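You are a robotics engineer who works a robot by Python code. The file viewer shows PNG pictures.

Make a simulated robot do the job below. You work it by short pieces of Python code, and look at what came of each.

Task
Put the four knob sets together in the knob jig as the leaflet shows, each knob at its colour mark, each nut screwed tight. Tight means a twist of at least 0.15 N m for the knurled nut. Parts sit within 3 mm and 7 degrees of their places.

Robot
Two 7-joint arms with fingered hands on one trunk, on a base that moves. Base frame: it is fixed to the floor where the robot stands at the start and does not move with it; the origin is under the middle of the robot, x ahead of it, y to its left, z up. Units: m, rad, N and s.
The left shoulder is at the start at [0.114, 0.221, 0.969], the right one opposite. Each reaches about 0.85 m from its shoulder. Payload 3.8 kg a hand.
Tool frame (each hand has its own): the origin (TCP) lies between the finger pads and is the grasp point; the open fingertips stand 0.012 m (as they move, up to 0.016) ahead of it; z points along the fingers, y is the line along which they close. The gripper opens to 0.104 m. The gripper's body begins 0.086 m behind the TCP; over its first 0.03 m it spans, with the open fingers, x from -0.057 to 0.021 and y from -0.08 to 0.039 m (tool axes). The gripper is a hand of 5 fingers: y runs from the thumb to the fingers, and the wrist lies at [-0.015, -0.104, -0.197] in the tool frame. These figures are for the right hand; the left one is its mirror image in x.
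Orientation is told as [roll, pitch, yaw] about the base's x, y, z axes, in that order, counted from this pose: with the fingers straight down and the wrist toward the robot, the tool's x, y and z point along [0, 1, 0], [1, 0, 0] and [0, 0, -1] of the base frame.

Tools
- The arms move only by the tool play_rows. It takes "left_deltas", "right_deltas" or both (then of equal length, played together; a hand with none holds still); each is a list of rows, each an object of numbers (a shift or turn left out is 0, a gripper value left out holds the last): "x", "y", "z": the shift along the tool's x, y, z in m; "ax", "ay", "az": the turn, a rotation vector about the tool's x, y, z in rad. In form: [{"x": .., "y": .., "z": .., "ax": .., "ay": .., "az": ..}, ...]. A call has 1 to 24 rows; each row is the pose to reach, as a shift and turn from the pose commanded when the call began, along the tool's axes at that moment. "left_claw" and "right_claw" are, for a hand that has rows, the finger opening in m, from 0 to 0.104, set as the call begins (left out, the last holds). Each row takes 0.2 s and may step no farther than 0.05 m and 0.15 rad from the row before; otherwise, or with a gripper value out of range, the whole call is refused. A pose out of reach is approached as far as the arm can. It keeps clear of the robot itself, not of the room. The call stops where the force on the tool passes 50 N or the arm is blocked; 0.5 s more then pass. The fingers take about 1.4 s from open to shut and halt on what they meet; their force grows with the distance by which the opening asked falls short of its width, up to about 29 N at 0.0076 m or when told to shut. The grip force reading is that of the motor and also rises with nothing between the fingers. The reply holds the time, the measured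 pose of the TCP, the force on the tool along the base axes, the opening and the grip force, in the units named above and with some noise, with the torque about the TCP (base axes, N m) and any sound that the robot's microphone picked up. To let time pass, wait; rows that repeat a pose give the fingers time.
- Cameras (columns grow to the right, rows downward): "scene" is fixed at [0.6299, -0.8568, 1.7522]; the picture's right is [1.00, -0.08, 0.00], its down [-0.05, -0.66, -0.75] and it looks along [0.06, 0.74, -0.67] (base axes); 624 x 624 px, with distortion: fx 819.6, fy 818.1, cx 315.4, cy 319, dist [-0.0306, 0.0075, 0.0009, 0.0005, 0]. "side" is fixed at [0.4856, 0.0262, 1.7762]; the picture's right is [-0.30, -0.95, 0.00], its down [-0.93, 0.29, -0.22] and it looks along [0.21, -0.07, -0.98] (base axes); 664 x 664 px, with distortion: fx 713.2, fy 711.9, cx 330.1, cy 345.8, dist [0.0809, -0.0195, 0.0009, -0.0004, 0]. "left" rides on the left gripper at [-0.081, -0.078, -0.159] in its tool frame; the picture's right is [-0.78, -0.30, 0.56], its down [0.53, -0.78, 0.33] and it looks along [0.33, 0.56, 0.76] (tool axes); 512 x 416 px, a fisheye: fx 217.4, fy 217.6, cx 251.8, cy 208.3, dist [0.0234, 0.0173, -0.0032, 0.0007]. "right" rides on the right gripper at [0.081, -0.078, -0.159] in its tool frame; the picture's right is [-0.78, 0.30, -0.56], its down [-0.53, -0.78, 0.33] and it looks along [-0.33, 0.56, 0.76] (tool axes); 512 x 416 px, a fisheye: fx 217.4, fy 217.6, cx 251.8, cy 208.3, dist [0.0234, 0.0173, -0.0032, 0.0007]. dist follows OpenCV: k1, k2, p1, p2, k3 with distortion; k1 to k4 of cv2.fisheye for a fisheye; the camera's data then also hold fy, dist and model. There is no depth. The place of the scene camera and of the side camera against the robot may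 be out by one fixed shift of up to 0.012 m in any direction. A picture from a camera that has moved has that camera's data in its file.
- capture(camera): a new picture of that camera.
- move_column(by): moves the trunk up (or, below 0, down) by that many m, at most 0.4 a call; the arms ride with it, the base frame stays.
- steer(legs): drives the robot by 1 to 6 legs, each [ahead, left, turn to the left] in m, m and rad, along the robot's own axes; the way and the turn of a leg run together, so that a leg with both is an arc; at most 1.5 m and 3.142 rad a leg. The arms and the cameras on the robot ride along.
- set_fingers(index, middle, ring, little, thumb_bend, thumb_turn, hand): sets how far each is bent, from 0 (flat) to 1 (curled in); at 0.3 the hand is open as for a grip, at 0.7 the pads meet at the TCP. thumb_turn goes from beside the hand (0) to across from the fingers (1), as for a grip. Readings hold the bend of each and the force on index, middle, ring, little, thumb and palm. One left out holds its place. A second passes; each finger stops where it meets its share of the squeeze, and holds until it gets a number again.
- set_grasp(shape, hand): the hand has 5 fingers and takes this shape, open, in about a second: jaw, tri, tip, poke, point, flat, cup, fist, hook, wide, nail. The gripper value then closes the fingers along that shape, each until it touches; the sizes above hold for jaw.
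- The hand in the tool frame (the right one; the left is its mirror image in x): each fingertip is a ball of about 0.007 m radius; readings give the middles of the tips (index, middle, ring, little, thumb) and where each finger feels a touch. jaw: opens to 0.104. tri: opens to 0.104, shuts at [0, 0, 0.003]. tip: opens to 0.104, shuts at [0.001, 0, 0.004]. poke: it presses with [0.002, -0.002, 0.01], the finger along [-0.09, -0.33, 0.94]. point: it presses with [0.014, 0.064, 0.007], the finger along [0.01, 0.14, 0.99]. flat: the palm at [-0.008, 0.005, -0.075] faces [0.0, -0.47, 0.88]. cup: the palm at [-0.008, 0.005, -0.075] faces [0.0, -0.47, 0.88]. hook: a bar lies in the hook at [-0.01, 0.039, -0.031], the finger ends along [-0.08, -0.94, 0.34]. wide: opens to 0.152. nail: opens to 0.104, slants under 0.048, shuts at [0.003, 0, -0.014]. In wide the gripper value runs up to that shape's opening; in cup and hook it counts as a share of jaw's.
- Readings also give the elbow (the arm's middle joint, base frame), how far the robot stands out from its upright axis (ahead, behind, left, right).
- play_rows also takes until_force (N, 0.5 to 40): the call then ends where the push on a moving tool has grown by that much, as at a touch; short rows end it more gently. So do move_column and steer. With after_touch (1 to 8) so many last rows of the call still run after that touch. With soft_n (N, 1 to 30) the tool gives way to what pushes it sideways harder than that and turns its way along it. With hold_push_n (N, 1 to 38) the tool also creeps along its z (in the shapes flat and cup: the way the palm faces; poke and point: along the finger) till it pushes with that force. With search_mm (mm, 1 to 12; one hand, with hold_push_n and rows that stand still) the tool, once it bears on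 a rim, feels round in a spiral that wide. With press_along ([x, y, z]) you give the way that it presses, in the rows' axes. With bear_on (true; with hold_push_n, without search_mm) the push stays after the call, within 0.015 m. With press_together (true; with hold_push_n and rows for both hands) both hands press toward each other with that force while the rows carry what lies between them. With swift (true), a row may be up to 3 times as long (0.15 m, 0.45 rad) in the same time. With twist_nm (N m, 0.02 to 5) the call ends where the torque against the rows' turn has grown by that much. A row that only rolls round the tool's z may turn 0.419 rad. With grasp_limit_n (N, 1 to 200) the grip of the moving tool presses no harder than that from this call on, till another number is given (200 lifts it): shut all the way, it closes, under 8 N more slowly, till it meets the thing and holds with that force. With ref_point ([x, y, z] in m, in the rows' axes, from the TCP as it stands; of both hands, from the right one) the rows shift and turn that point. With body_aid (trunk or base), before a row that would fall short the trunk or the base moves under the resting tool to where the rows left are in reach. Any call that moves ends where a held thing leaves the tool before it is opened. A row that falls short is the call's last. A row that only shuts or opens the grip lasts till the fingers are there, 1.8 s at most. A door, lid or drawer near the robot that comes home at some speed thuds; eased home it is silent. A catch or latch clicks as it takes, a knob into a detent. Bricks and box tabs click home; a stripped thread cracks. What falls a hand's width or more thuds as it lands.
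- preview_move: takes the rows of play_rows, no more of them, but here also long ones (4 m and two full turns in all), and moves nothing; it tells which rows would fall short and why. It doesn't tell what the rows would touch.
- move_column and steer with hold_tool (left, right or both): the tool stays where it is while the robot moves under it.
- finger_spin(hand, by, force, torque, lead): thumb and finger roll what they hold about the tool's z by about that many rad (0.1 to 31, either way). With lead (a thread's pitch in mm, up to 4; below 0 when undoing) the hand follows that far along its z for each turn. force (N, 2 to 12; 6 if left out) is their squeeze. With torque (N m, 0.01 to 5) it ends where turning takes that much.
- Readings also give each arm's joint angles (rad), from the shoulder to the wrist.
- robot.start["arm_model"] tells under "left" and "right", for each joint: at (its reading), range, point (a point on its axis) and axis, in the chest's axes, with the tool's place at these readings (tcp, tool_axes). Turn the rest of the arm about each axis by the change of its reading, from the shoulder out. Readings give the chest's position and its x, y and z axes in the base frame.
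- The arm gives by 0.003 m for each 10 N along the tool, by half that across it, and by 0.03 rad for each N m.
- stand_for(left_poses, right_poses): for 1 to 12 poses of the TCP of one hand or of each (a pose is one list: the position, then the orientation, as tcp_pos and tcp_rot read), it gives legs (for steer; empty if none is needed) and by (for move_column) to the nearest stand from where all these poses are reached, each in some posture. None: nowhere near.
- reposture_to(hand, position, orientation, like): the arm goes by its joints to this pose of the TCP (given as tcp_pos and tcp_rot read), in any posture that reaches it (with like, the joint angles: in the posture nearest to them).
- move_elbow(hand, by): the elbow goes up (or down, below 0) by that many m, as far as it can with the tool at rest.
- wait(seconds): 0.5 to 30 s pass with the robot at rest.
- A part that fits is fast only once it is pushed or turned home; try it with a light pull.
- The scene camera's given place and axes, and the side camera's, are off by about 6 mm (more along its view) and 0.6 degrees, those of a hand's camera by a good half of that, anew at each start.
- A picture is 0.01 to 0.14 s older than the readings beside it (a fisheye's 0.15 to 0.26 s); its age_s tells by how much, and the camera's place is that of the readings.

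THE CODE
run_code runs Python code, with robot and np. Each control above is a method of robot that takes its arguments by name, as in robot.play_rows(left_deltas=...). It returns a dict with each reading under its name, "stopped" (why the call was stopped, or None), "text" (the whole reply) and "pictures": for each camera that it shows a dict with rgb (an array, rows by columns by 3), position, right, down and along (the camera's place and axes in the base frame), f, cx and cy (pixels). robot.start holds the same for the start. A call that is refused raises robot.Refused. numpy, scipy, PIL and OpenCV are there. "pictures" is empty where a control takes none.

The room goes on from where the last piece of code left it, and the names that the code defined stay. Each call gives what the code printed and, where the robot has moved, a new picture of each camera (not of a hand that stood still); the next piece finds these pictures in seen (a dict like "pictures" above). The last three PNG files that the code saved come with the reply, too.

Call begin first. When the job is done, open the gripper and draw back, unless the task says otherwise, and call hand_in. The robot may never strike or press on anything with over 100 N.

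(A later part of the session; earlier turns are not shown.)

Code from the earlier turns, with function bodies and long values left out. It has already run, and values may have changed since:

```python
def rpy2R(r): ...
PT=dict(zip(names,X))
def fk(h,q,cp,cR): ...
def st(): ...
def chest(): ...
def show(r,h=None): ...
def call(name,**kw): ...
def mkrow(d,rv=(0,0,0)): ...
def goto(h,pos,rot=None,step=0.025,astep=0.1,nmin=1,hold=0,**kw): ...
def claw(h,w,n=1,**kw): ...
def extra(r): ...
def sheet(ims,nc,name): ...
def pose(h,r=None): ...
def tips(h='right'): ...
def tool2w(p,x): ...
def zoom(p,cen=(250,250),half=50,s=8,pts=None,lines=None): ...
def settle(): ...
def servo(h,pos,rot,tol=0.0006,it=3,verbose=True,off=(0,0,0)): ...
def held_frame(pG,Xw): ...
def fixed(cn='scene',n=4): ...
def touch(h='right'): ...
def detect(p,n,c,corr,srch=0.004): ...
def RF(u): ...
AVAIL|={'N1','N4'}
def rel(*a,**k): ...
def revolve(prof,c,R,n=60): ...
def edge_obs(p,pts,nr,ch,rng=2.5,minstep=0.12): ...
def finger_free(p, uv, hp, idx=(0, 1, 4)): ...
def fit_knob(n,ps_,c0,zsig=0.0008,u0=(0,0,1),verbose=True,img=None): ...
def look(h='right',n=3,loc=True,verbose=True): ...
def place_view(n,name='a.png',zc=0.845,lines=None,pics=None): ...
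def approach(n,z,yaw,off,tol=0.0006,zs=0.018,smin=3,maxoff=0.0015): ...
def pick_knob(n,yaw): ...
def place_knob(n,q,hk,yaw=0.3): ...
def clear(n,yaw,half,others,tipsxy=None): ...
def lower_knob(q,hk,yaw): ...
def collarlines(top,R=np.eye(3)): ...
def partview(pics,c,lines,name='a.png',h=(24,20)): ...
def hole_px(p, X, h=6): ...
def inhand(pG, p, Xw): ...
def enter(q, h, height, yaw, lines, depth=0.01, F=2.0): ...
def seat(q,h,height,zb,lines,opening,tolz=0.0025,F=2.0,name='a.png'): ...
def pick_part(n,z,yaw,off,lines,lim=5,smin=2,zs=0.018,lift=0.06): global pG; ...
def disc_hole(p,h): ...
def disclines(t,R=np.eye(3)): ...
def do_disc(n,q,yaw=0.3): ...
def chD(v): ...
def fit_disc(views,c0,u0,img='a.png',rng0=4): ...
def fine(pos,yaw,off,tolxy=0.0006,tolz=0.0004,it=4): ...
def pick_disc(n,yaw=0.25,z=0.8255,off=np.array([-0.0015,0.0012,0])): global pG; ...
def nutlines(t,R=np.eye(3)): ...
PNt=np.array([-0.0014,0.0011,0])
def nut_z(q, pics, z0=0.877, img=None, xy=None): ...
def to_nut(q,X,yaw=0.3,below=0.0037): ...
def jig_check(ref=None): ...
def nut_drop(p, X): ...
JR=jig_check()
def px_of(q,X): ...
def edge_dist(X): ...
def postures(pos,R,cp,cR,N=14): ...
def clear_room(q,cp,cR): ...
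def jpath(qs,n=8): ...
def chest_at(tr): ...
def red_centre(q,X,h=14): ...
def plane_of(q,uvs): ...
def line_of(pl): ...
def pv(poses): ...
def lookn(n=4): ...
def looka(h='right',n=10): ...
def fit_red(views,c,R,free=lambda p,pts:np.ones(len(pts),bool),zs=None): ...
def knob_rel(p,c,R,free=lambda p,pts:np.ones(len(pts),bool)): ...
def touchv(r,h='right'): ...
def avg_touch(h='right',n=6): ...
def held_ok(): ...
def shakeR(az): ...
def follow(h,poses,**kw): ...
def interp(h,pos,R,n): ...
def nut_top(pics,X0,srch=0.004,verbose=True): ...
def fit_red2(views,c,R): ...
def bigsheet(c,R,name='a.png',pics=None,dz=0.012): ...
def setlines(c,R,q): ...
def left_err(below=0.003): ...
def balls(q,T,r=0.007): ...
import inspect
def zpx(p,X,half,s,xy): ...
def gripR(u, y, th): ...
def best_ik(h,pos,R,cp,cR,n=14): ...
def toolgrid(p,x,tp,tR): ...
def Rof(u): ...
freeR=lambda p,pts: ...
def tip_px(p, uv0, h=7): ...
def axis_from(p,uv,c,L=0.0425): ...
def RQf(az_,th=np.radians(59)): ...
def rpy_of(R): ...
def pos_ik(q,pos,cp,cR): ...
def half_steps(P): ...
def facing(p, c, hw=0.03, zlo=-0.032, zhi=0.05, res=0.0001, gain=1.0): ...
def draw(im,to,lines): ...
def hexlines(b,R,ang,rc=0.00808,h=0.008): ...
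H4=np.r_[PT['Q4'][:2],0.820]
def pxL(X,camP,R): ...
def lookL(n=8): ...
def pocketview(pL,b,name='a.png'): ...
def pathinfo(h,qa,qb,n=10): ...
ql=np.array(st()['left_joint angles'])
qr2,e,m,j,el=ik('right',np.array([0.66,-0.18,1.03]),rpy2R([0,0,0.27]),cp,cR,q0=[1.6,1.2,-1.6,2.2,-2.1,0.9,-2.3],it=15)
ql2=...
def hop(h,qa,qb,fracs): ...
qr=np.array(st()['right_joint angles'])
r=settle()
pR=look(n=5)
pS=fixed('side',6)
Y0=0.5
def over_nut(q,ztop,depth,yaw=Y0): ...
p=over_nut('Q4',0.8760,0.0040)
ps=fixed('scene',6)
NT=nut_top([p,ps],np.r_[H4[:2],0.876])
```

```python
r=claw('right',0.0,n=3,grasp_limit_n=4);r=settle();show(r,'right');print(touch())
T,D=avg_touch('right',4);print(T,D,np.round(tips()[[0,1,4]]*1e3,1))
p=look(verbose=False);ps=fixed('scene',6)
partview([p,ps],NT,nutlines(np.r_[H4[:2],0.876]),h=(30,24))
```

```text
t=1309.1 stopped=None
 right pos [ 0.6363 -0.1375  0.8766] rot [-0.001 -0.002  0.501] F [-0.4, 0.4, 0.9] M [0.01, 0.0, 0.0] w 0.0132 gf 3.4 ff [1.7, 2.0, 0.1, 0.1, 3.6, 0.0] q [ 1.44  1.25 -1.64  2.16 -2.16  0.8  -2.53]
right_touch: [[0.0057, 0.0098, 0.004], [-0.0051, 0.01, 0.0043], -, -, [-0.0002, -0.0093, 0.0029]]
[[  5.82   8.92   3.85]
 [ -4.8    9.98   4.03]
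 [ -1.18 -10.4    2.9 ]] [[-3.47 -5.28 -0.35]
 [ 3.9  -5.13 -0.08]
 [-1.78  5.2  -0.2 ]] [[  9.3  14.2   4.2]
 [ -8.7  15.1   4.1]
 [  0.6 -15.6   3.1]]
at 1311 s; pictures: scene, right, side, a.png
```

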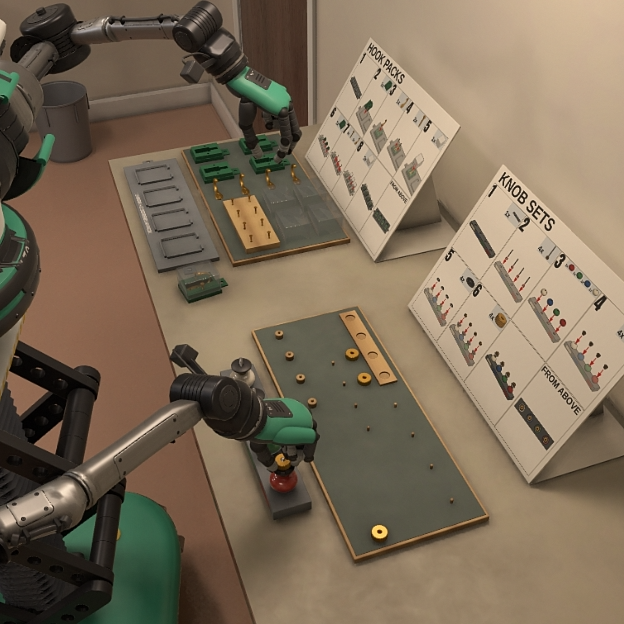

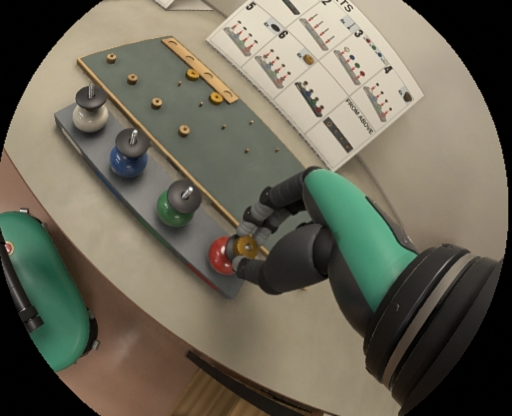

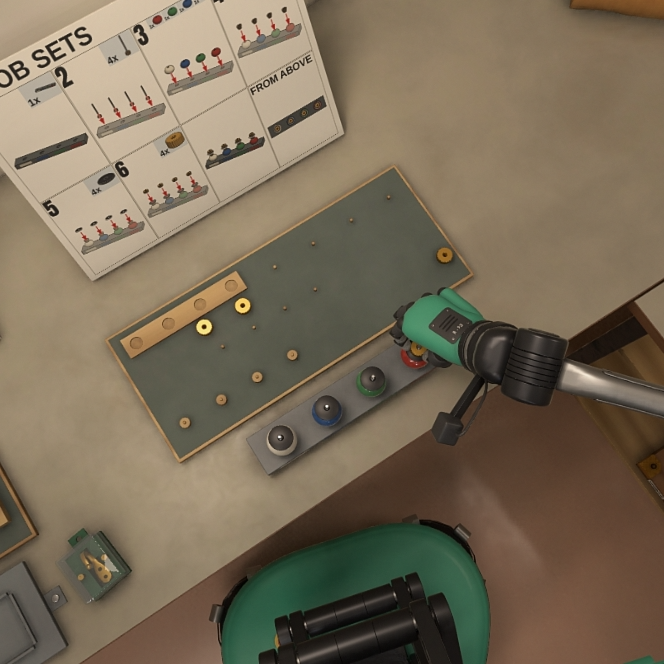

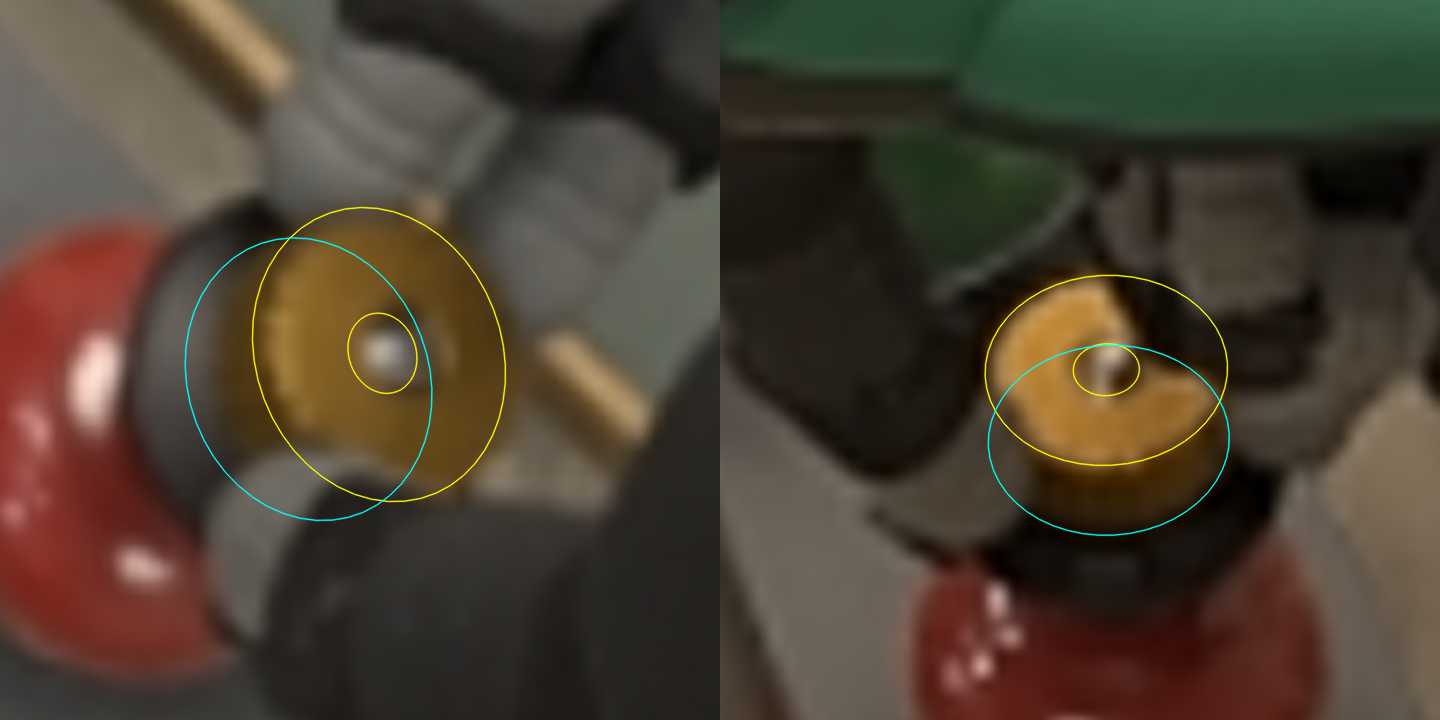

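```python
REF=[-0.0004,-0.0003,0]
def mean_wrench(n=3):
    F=[];M=[]
    for i in range(n):
        r=settle();F.append(r['right_force']);M.append(r['right_moment'])
    return np.round(np.mean(F,0),2),np.round(np.mean(M,0),3)
def turn(a,step=0.1,twist=0.07,push=2,**kw):
    n=int(np.ceil(abs(a)/step-1e-6));rows=[mkrow([0,0,0],[0,0,a*(i+1)/n]) for i in range(n)]
    if twist: kw['twist_nm']=twist
    if push: kw['hold_push_n']=push
    return call('play_rows',right_deltas=rows,ref_point=REF,**kw)
r=claw('right',0.0,n=2,grasp_limit_n=6);print(r['right_finger forces'])
z0=r['right_tcp_pos'][2]
r=turn(1.5);print(extra(r));show(r,'right');print(touch(),'dz %.2f'%((r['right_tcp_pos'][2]-z0)*1e3))
print(mean_wrench())
p=looka('right',3);ps=fixed('scene',6)
partview([p,ps],NT,nutlines(np.r_[H4[:2],0.876]),h=(30,24));print(jig_check(JR))
```

```text
[2.3, 2.8, 0.1, 0.0, 4.9, 0.0]
["right joints allow a turn about the tool's z of: [4.363, -1.745]"]
t=1315.4 stopped=None
 right pos [ 0.6363 -0.1385  0.8746] rot [ 0.006  0.002 -0.997] F [0.5, 1.2, 3.0] M [0.01, 0.02, -0.02] w 0.0148 gf 5.9 ff [3.1, 3.1, 0.0, 0.1, 6.3, 0.1] q [ 1.3   0.78 -1.47  2.04 -2.42  1.92 -0.99]
right_touch: [[0.0056, 0.0097, 0.0037], [-0.0051, 0.0103, 0.003], -, -, [0.0004, -0.0092, 0.0031]] dz -1.90
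(array([0.  , 0.6 , 2.33]), array([ 0.03 , -0.013,  0.03 ]))
[[0.03, -0.12], [0.0, -0.06]]
at 1317 s; pictures: scene, right, side, a.png
```

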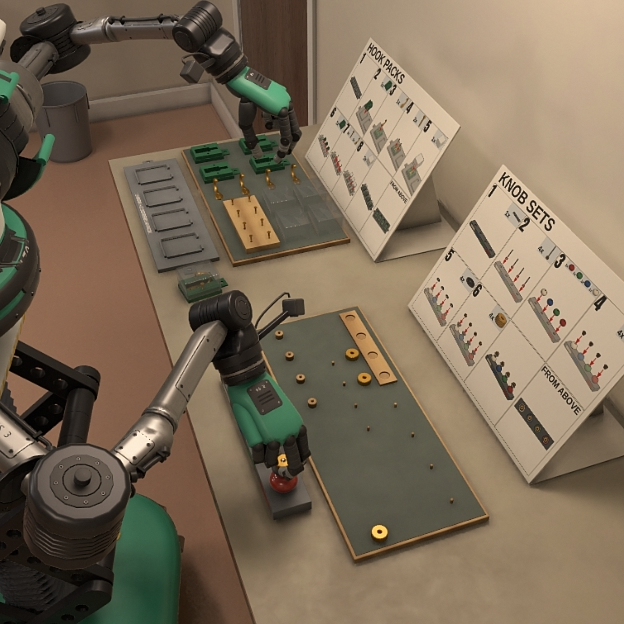

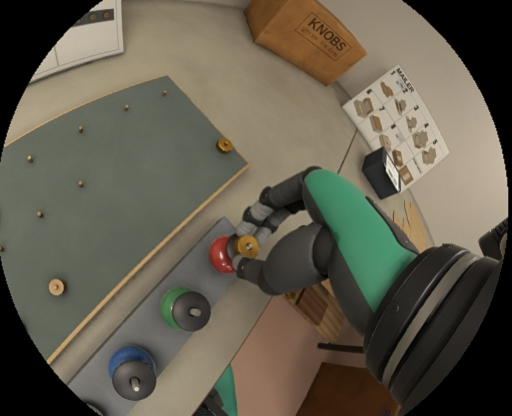

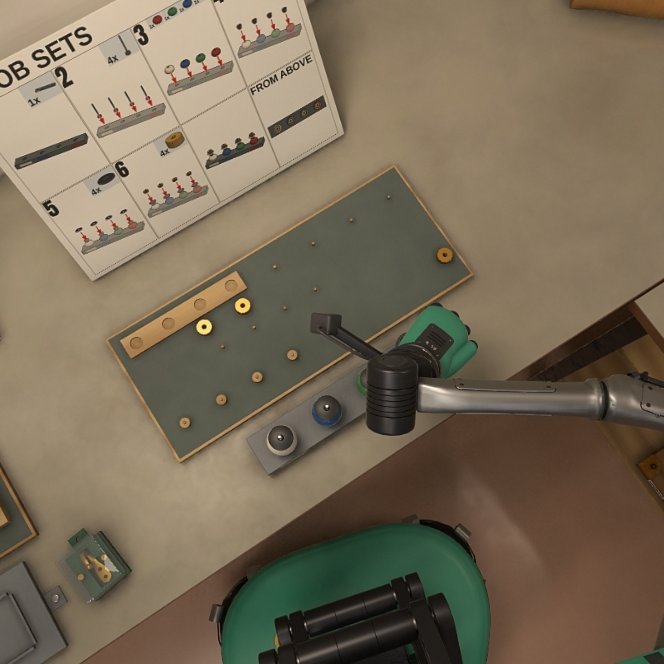

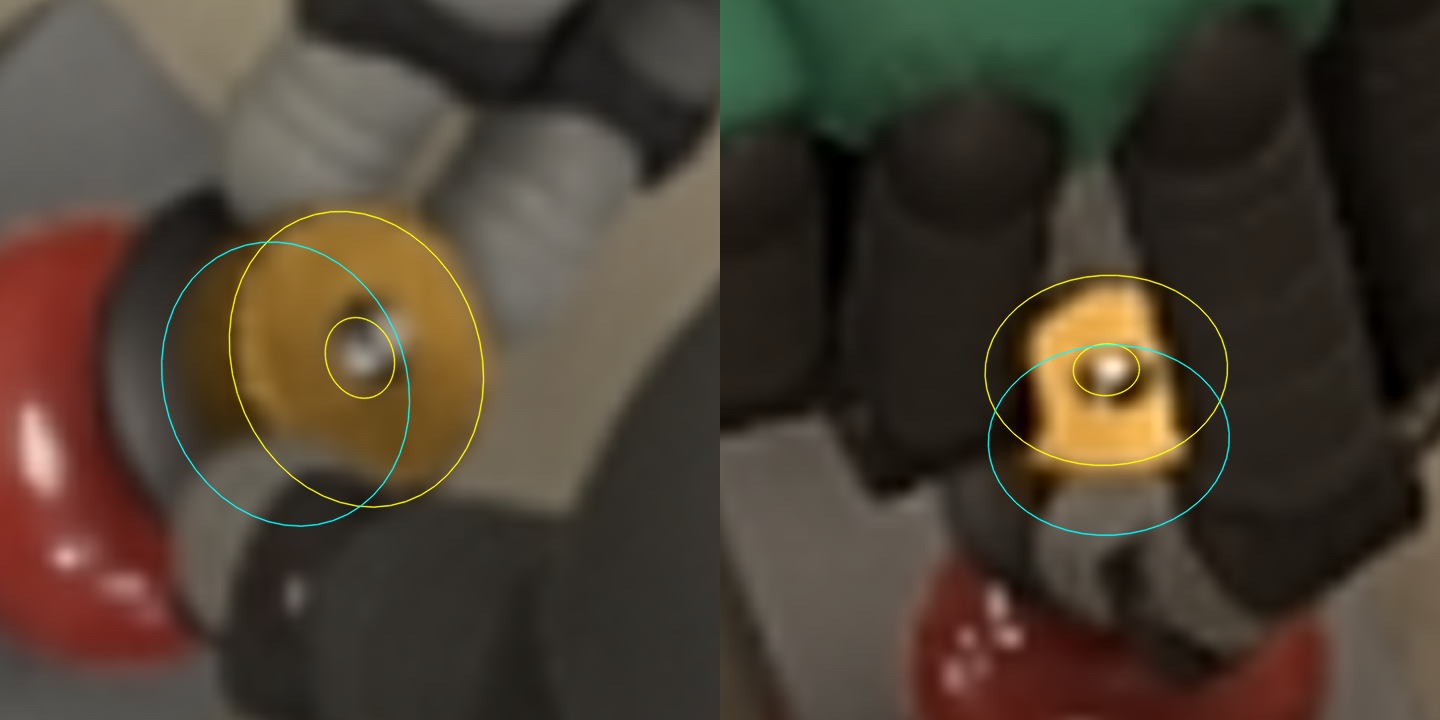

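```python
def yaw_now():
    R=pose('right')[1];return float(np.arctan2(R[1,1],R[0,1]))
def release(w=0.033,up=0.0008):
    if up: rel('right',[0,0,up],n=1)
    claw('right',0.0,n=2,grasp_limit_n=2.5)
    return claw('right',w,n=2)
def rewind(y0=None):
    y0=Y0 if y0 is None else y0
    r=turn(yaw_now()-y0,step=0.14,twist=None,push=None,until_force=3) if False else turn(yaw_now()-y0,step=0.14,twist=None,push=None)
    assert not r['stopped'];return settle()
def grip_ok(verbose=False):
    T=[];F=[]
    for i in range(2):
        r=settle();t=touchv(r)
        if t is None: return False,'no touch'
        T.append(t);F.append(tips())
    T=np.mean(T,0)[[0,1,4]];D=T-np.mean(F,0)[[0,1,4]];w=r['right_width'];f=r['right_finger forces']
    ok=np.isfinite(T).all() and np.abs(D[:,2]).max()<0.0018 and 0.009<w<0.018 and min(f[0],f[1],f[4])>0.8
    return ok,'dz %s w %.1f f %s'%(np.round(D[:,2]*1e3,1),w*1e3,[f[0],f[1],f[4]])
def regrip(q,ztop,depth=0.0038,lim=6,y0=None,zmin=0.8742):
    y0=Y0 if y0 is None else y0
    tgt=np.r_[PT[q][:2],max(ztop+0.0036-depth,zmin)]
    for k in range(5):
        p=look(verbose=False);e=tgt-tool2w(p,PNt)
        if np.linalg.norm(e[:2])<0.0007 and abs(e[2])<0.0005: break
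        assert np.linalg.norm(e)<0.005
        rel('right',e*0.85,n=1,hold=1);settle()
    X_,par,s=detect(p,'N',np.r_[PT[q][:2],ztop],p['corr'],0.003);d=(X_[:2]-PT[q][:2])*1e3
    print('  place err',np.round(e*1e3,1),'tries',k,'nut off',np.round(d,1),'score %.1f'%s,end=' ')
    assert np.linalg.norm(e[:2])<0.0012 and abs(e[2])<0.0009 and np.linalg.norm(d)<2.2
    claw('right',0.0,n=2,grasp_limit_n=lim);ok,txt=grip_ok();print(txt);assert ok
    return p
ZT={'Q4':0.8760-0.00036}
def cycle(q,a=1.5,twist=0.07):
    release();rewind();p=regrip(q,ZT[q]);y=yaw_now()
    r=turn(a,twist=twist);da=y-r['right_tcp_rot'][2];ZT[q]-=da*0.0015/(2*np.pi)
    print(' turned %.2f'%da,r['stopped'],'F',r['right_force'],'M',r['right_moment'],'z %.4f'%r['right_tcp_pos'][2],'est top %.4f'%ZT[q],[l for l in extra(r) if 'joints allow' not in l])
    return r,p
for k in range(3):
    r,p=cycle('Q4')
    if r['stopped']: break
print(jig_check(JR))
partview([p,fixed('scene')],np.r_[H4[:2],ZT['Q4']],nutlines(np.r_[H4[:2],ZT['Q4']]),h=(30,24))
```

```text
place err [-0.3  0.   0.2] tries 1 nut off [-0.6 -0.1] score 3.1 dz [ 1.4 -0.9  1. ] w 10.7 f [3.6, 2.2, 6.1]
 turned 1.50 None F [-0.8, 0.9, 1.6] M [0.0, -0.01, 0.0] z 0.8759 est top 0.8753 []
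  place err [ 0.3  0.5 -0.1] tries 2 nut off [-0.7 -0.5] score 3.2 dz [-0.7 -0.2 -0.4] w 12.1 f [3.2, 3.4, 6.0]
 turned 1.50 None F [0.8, -0.7, 1.6] M [0.0, 0.01, 0.0] z 0.8755 est top 0.8749 []
  place err [ 0.3 -0.6  0.5] tries 0 nut off [-0.7 -0.3] score 3.1 dz [1.  1.8 0.3] w 12.0 f [2.9, 4.3, 5.5]
Traceback (most recent call last):
  File "code205", line 40, in <module>
    r,p=cycle('Q4')
        ~~~~~^^^^^^
  File "code205", line 35, in cycle
    release();rewind();p=regrip(q,ZT[q]);y=yaw_now()
                         ~~~~~~^^^^^^^^^
  File "code205", line 31, in regrip
    claw('right',0.0,n=2,grasp_limit_n=lim);ok,txt=grip_ok();print(txt);assert ok
                                                                               ^^
AssertionError
at 1354 s; pictures: scene, right, side
```

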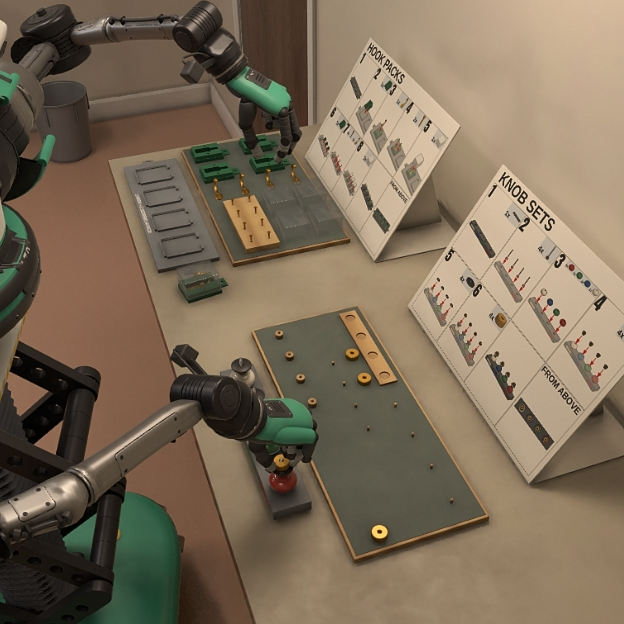

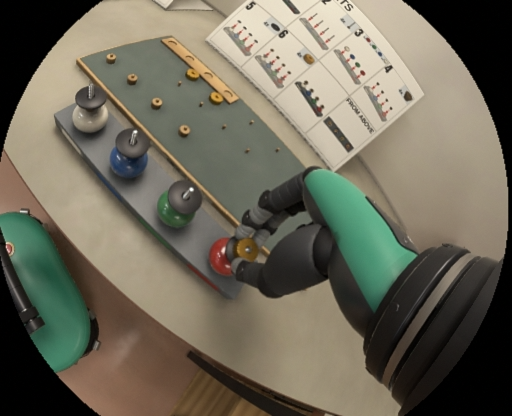

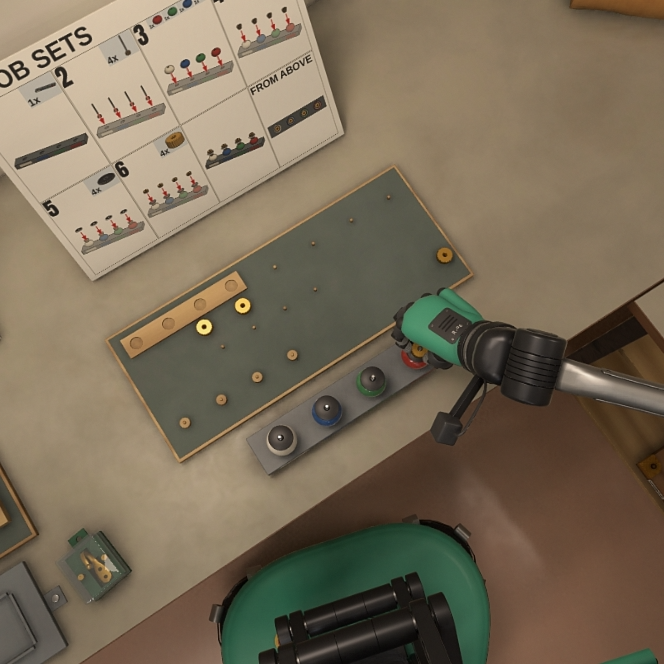

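```python
T,D=avg_touch('right',8);print(T,D,np.round(tips()[[0,1,4]]*1e3,1));show(st(),'right');print(mean_wrench())
p=look(verbose=False);ps=fixed('scene',8);print(np.round(tool2w(p,PNt),4))
X=np.r_[H4[:2],ZT['Q4']]
partview([p,ps],X,nutlines(X),h=(30,24))
```

```text
[[  4.92   7.31   3.97]
 [ -6.06   7.81   5.22]
 [  1.08 -12.24   2.94]] [[-4.07 -3.69 -0.32]
 [ 1.64 -4.59  1.92]
 [ 1.58  5.86  0.64]] [[  9.   11.    4.3]
 [ -7.7  12.4   3.3]
 [ -0.5 -18.1   2.3]]
t=1357.8 stopped=None
 right pos [ 0.6363 -0.138   0.8753] rot [ 0.003 -0.002  0.498] F [0.1, 0.3, -0.4] M [0.0, 0.0, 0.0] w 0.0133 gf 5.9 ff [3.5, 5.1, 0.0, 0.0, 6.4, 0.0] q [ 1.54  1.25 -1.74  2.16 -2.16  0.78 -2.51]
(array([1.1 , 0.33, 0.57]), array([ 0.017, -0.02 ,  0.023]))
[ 0.6363 -0.1391  0.8744]
at 1359 s; pictures: scene, side, a.png
```

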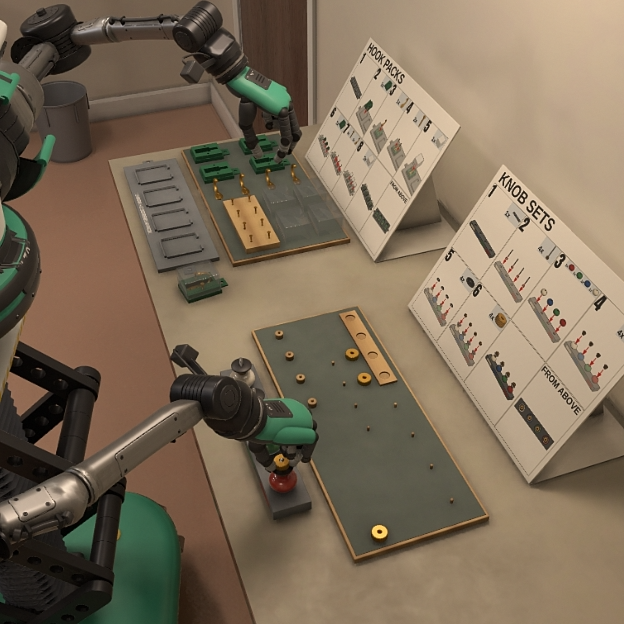

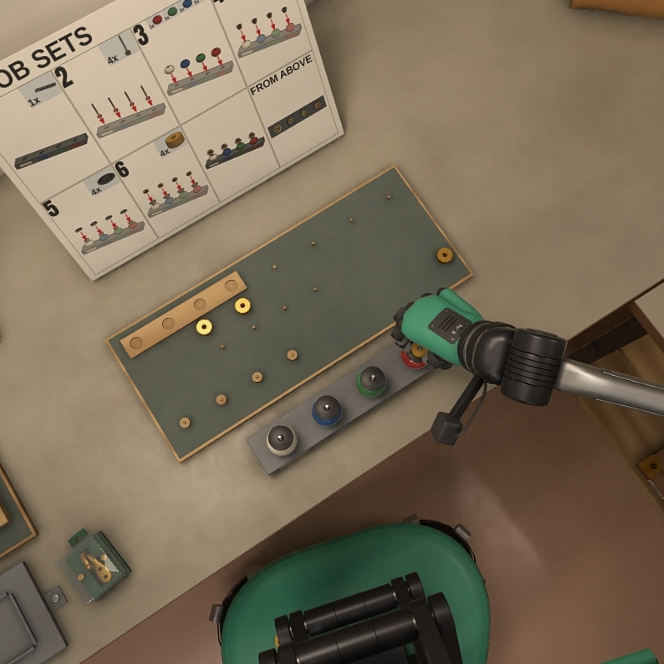

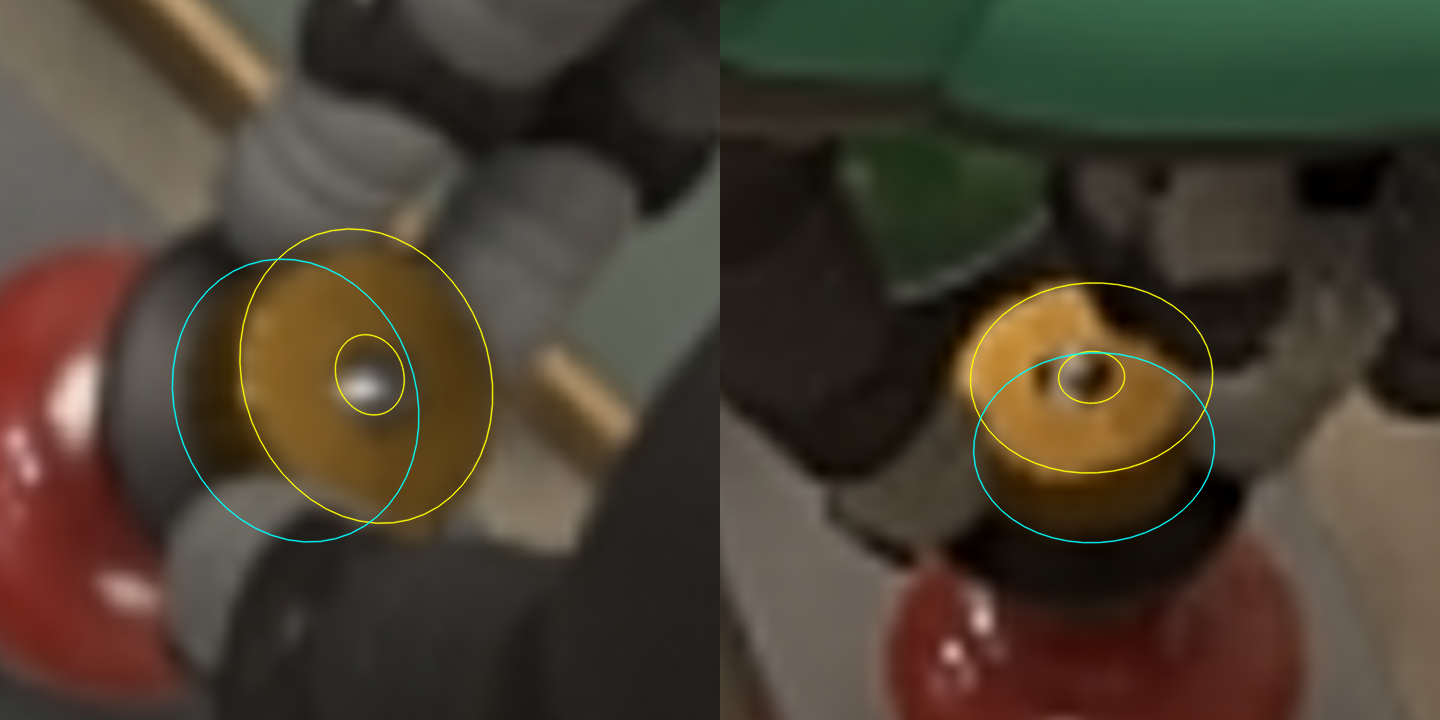

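```python
def grip_state(n=3):
    T=[];F=[]
    for i in range(n):
        r=settle();t=touchv(r)
        if t is None: return None
        T.append(t);F.append(tips())
    T=np.mean(T,0)[[0,1,4]];F=np.mean(F,0)[[0,1,4]];D=T-F
    A=2*(F[1:,:2]-F[0,:2]);b=(F[1:,:2]**2).sum(1)-(F[0,:2]**2).sum();cen=np.linalg.solve(A,b)
    f=r['right_finger forces'];return dict(dz=D[:,2],tz=F[:,2],cen=cen,rad=np.linalg.norm(F[0,:2]-cen),f=[f[0],f[1],f[4]],w=r['right_width'])
def gtxt(g): return 'dz %s tipz %s cen %s rad %.1f f %s'%(np.round(g['dz']*1e3,1),np.round(g['tz']*1e3,1),np.round(g['cen']*1e3,1),g['rad']*1e3,g['f'])
def regrip(q,ztop,depth=0.0038,lim=6,y0=None,zmin=0.8753):
    tgt=np.r_[PT[q][:2],max(ztop+0.0036-depth,zmin)]
    for k in range(6):
        p=look(verbose=False);e=tgt-tool2w(p,PNt)
        if np.linalg.norm(e[:2])<0.0007 and abs(e[2])<0.0004: break
        assert np.linalg.norm(e)<0.005
        if k<5: rel('right',e*0.85,n=1,hold=1);settle()
    X_,par,s=detect(p,'N',np.r_[PT[q][:2],ztop],p['corr'],0.003);d=(X_[:2]-PT[q][:2])*1e3
    print('  err',np.round(e*1e3,1),'k',k,'nut',np.round(d,1),'s %.1f'%s,end=' ')
    assert np.linalg.norm(e[:2])<0.0012 and abs(e[2])<0.0009 and np.linalg.norm(d)<2.2
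    claw('right',0.0,n=3,grasp_limit_n=3.5);claw('right',0.0,n=2,grasp_limit_n=lim);g=grip_state();print(gtxt(g))
    assert np.isfinite(g['dz']).all() and np.abs(g['dz']).max()<0.0022 and 0.0150<g['rad']<0.0185 and min(g['f'])>0.8 and np.linalg.norm(g['cen'])<0.0035
    global REF;REF=[float(g['cen'][0])*0.6-0.0002,float(g['cen'][1])*0.3-0.0002,0.0]
    return p
def stroke(q,a=1.5,twist=0.07):
    y=yaw_now();r=turn(a,twist=twist);da=y-r['right_tcp_rot'][2];ZT[q]-=da*0.0015/(2*np.pi)
    print(' turned %.2f'%da,r['stopped'],'F',r['right_force'],'M',r['right_moment'],'z %.4f'%r['right_tcp_pos'][2],'est top %.4f'%ZT[q],[l for l in extra(r) if 'joints allow' not in l]);return r
def cycle(q,a=1.5,twist=0.07):
    release();rewind();p=regrip(q,ZT[q]);return stroke(q,a,twist),p
release();p=regrip('Q4',ZT['Q4']);r=stroke('Q4')
for k in range(2):
    if r['stopped']: break
    r,p=cycle('Q4')
print(jig_check(JR))
partview([p,fixed('scene')],np.r_[H4[:2],ZT['Q4']],nutlines(np.r_[H4[:2],ZT['Q4']]),h=(30,24))
```

```text
err [-0.3  0.3  0.2] k 4 nut [-0.4  0.3] s 3.1 dz [-0.2 -0.8  0.1] tipz [5.6 4.9 3. ] cen [-0.3 -0.4] rad 15.5 f [4.1, 3.3, 6.4]
 turned 1.50 None F [0.0, -0.4, 3.0] M [0.0, 0.0, 0.02] z 0.8749 est top 0.8746 []
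  err [ 0.5  0.2 -0.3] k 1 nut [-0.3 -0.5] s 3.3 dz [-0.2 -0.4  0.3] tipz [4.2 4.5 2.9] cen [-0.4  0.1] rad 15.8 f [1.9, 3.6, 6.1]
 turned 1.50 None F [-0.8, 0.8, 2.9] M [0.03, 0.01, 0.02] z 0.8755 est top 0.8742 []
  err [-0.1 -0.1 -0.3] k 1 nut [-0.1 -0.5] s 3.6 dz [-0.9 -0.7 -0.3] tipz [4.5 4.6 2.8] cen [-1.1 -2.2] rad 16.0 f [3.9, 2.0, 5.2]
 turned 1.50 None F [0.8, 0.1, 1.0] M [0.01, -0.02, 0.02] z 0.8761 est top 0.8738 []
[[-0.03, -0.08], [-0.05, -0.16]]
at 1403 s; pictures: scene, right, side, a.png
```

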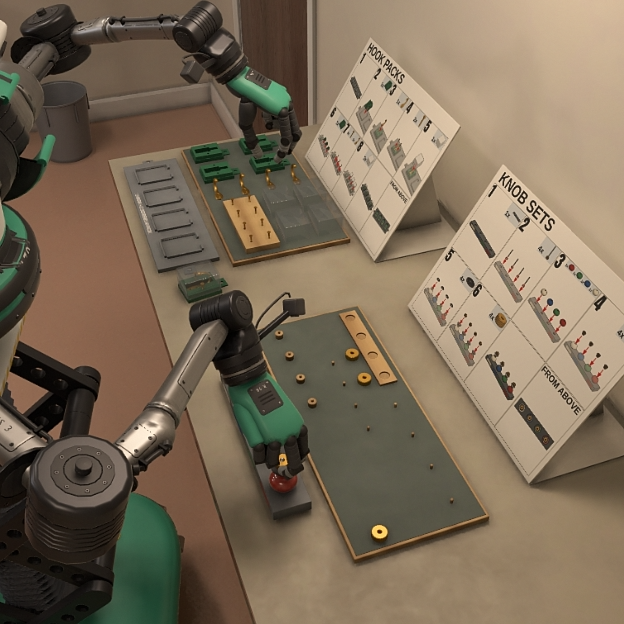

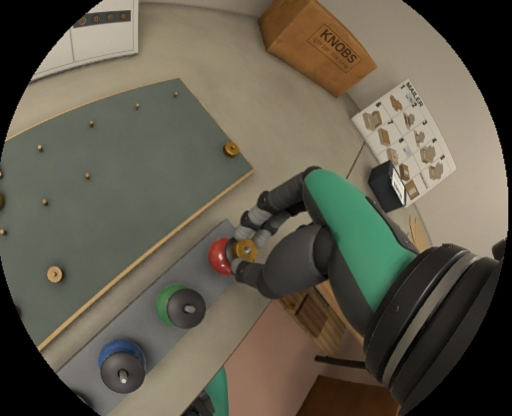

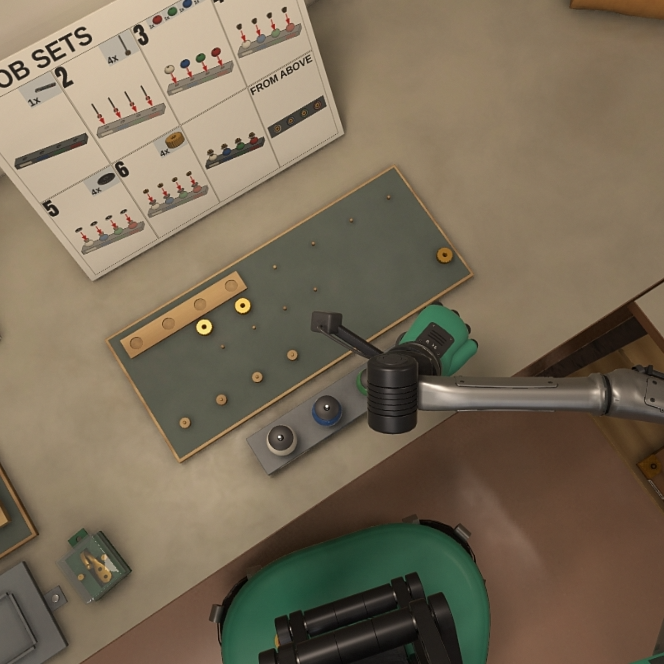

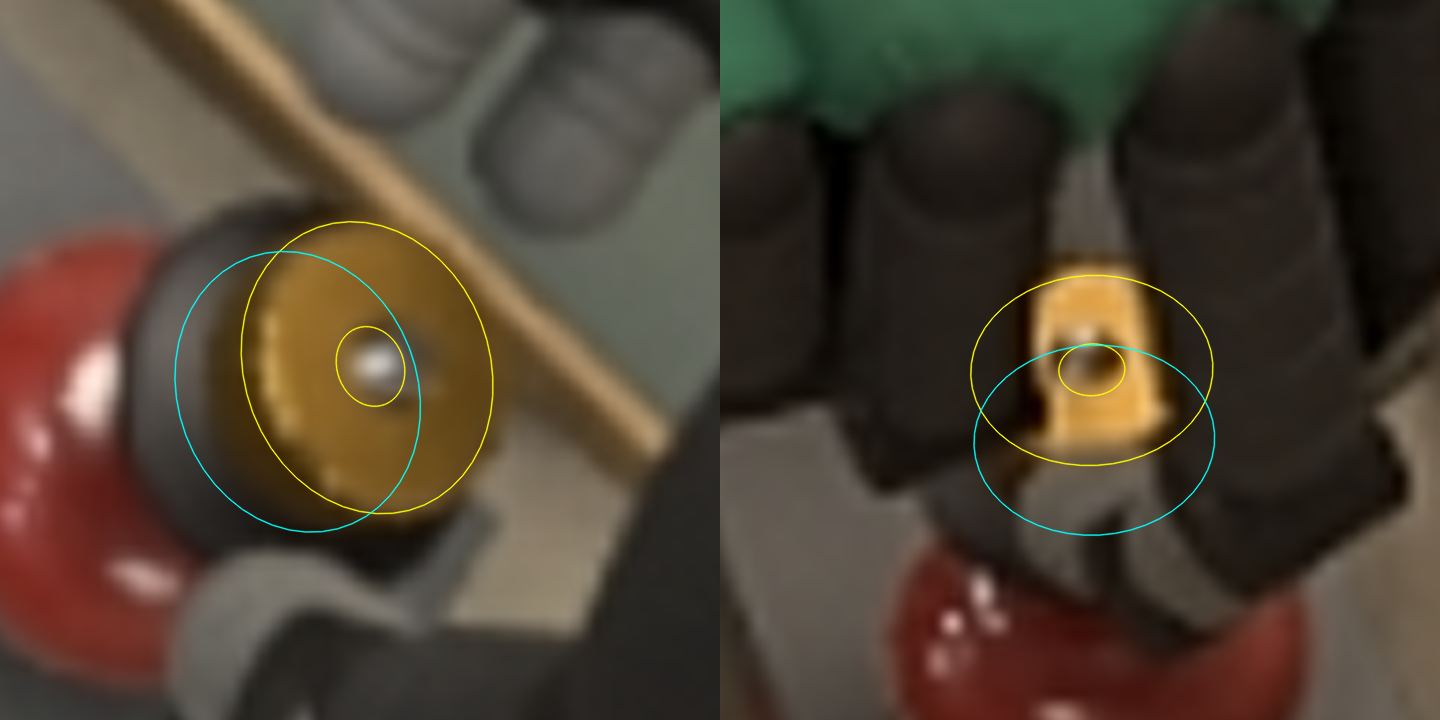

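```python
release();rewind(0.3)
r=rel('right',[0,0,0.015],n=5,until_force=3);assert not r['stopped']
r=goto('right',[0.66,-0.18,1.035],[0,0,0.27],step=0.02);settle()
pR0=pR
pR=look(n=8);ps=fixed('scene',10);pS=fixed('side',10)
NT=nut_top([pR,pS,ps],np.r_[H4[:2],0.8755]);print(np.round((NT-H4)*1e3,2))
X=np.r_[H4[:2],0.865]
sheet([zoom(q,px_of(q,X),20,15) for q in (pR0,pR,ps)],3,'a.png')
```

```text
loc (8, 66) e [ 0.89  0.24 -0.46 -0.4   0.92 -0.51] med px 0.04 bad []
  nut top [ 0.6364 -0.1401  0.8754] [('right', [0.24, -0.2], 10.7, np.float64(7.0)), ('side', [0.05, 0.24], 10.6, np.float64(7.1)), ('scene', [-0.23, -0.06], 10.5, np.float64(7.6))]
[-0.09 -0.5  55.37]
at 1413 s; pictures: scene, right, side, a.png
```

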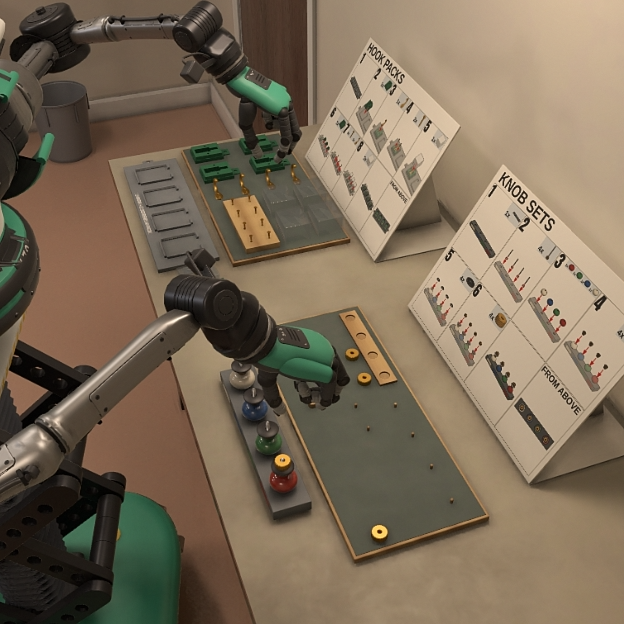

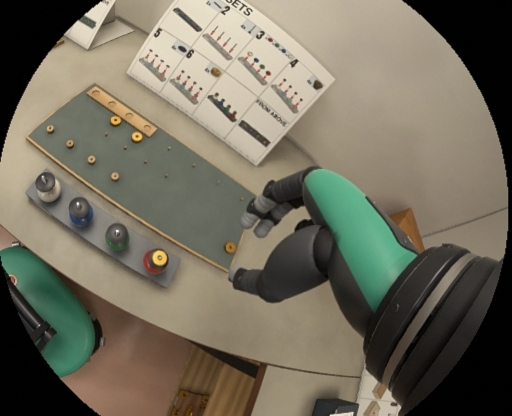

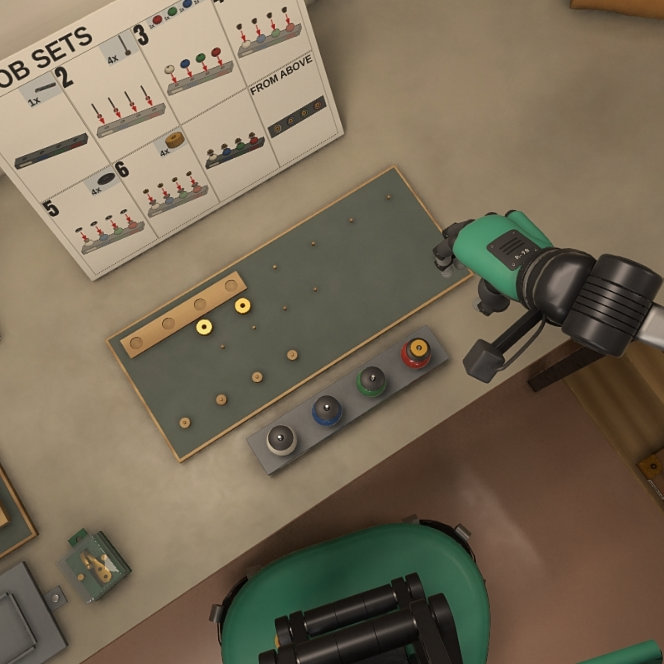

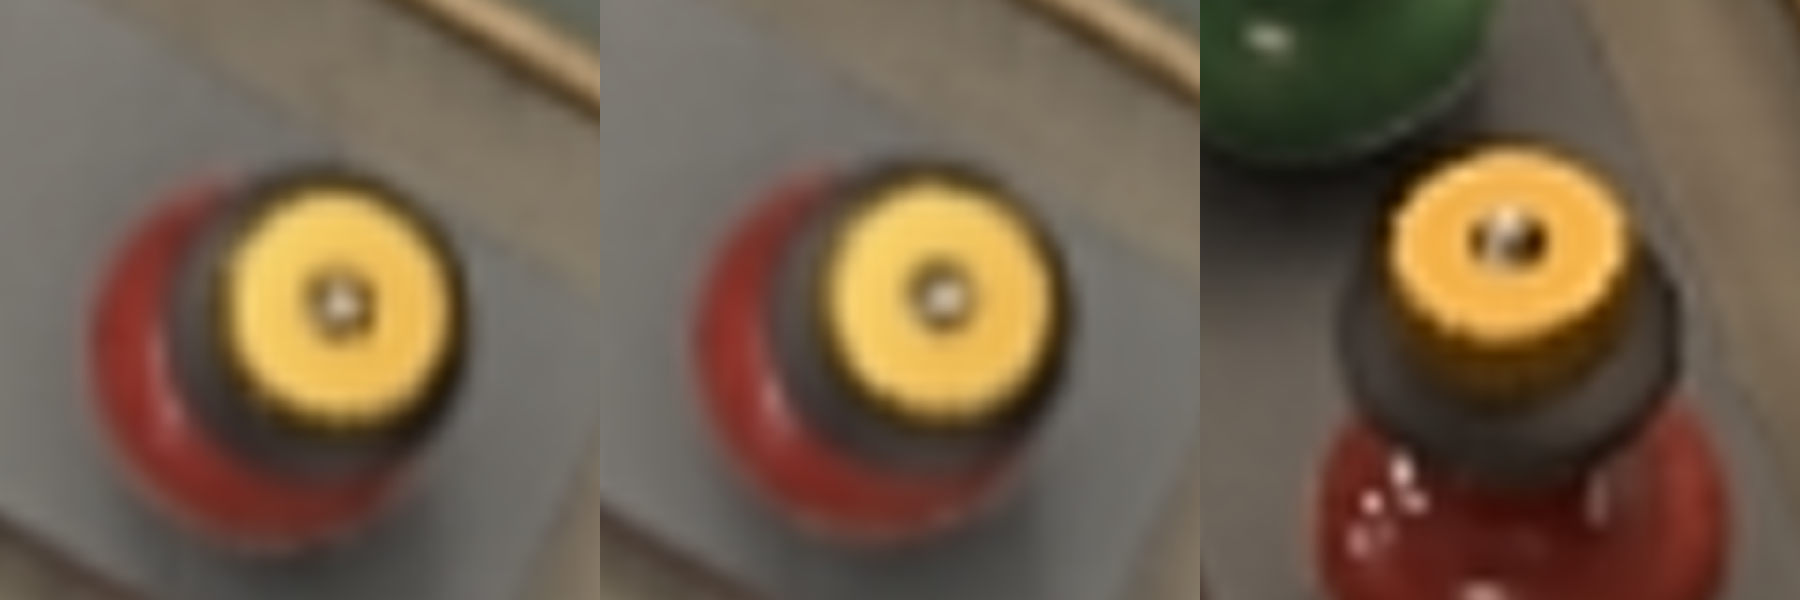

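```python
import time;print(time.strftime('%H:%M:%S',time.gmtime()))
PITCH=0.00084
def stroke(q,a=1.5,twist=0.07):
    y=yaw_now();r=turn(a,twist=twist);da=y-r['right_tcp_rot'][2];ZT[q]-=da*PITCH/(2*np.pi)
    print(' turned %.2f'%da,r['stopped'],'F',r['right_force'],'M',r['right_moment'],'z %.4f'%r['right_tcp_pos'][2],'est top %.4f'%ZT[q],[l for l in extra(r) if 'joints allow' not in l]);return r
ZT['Q4']=0.8752
p=over_nut('Q4',0.8752,0.0034)
p=regrip('Q4',ZT['Q4']);r=stroke('Q4')
for k in range(5):
    if r['stopped']: break
    r,p=cycle('Q4')
print(jig_check(JR));print(mean_wrench());print(gtxt(grip_state()))
partview([p,fixed('scene')],np.r_[H4[:2],ZT['Q4']],nutlines(np.r_[H4[:2],ZT['Q4']]),h=(30,24))
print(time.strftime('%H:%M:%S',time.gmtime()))
```

```text
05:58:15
 servo err [ 1.13  0.22 -4.18] [-0.8 -6.   4.3]
 servo err [-0.51  0.16 -0.56] [ 0.4  2.5 -4. ]
  fine [-0.36 -1.13 -1.39]
  fine [0.35 1.18 0.29]
  fine [ 0.47 -0.29 -0.79]
  fine [ 0.16 -0.12  0.74]
  fine [-0.19  0.14 -0.64]
  err [-0.3  0.1 -0.4] k 1 nut [-0.9 -0.3] s 3.2 dz [ 0.4 -0.1 -0.1] tipz [3.6 3.9 2.9] cen [-1.1 -0. ] rad 16.2 f [2.6, 3.0, 5.6]
 turned 1.50 None F [-0.9, 0.9, 1.3] M [0.01, 0.0, 0.02] z 0.8770 est top 0.8750 []
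  err [0.  0.4 0. ] k 2 nut [-0.8 -0.1] s 3.4 dz [-0.2  0.3 -0.4] tipz [4.5 3.7 3.1] cen [0.  0.3] rad 16.4 f [2.8, 3.1, 5.5]
 turned 1.50 None F [-0.9, 0.8, 0.0] M [-0.04, -0.02, 0.0] z 0.8762 est top 0.8748 []
  err [-0.5 -0.2  0.1] k 1 nut [-0.7 -0. ] s 3.2 dz [-0.  -0.2 -0.1] tipz [4.  4.2 2.6] cen [-1.2 -0.8] rad 16.4 f [3.0, 2.4, 5.8]
 turned 1.50 None F [0.0, 0.5, 2.7] M [0.02, -0.01, 0.04] z 0.8766 est top 0.8746 []
  err [ 0.3  0.4 -0. ] k 2 nut [-1.1 -0.2] s 3.4 dz [ 0.3  0.6 -0.4] tipz [4.7 3.1 3.4] cen [-1.2 -0.5] rad 16.2 f [4.5, 2.2, 5.5]
 turned 1.50 None F [0.8, 0.4, 3.2] M [-0.02, -0.03, 0.01] z 0.8752 est top 0.8744 []
  err [0.1 0.  0.1] k 1 nut [-0.8 -0. ] s 3.4 dz [-0.8  0.3 -0.5] tipz [4.7 3.9 3.4] cen [-1.6 -0.1] rad 16.6 f [3.5, 3.1, 6.0]
 turned 1.50 None F [-0.2, 0.9, 1.2] M [0.01, 0.01, 0.01] z 0.8753 est top 0.8742 []
  err [-0.3 -0.4  0.1] k 3 nut [-0.8  0. ] s 3.5 dz [-0.3 -0.4 -0.3] tipz [3.8 4.6 3.4] cen [-0.1  0.6] rad 16.8 f [2.0, 2.7, 4.7]
 turned 1.50 None F [0.8, 0.2, 1.1] M [-0.02, 0.0, 0.06] z 0.8750 est top 0.8740 []
[[-0.16, -0.06], [-0.0, -0.09]]
(array([-0.13,  0.3 ,  1.17]), array([-0.02 ,  0.007,  0.027]))
dz [ 0.5  1.6 -0.2] tipz [2.9 4.6 3.4] cen [-0.3  0.6] rad 16.8 f [1.6, 4.5, 4.4]
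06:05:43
at 1512 s; pictures: scene, right, side, a.png
```

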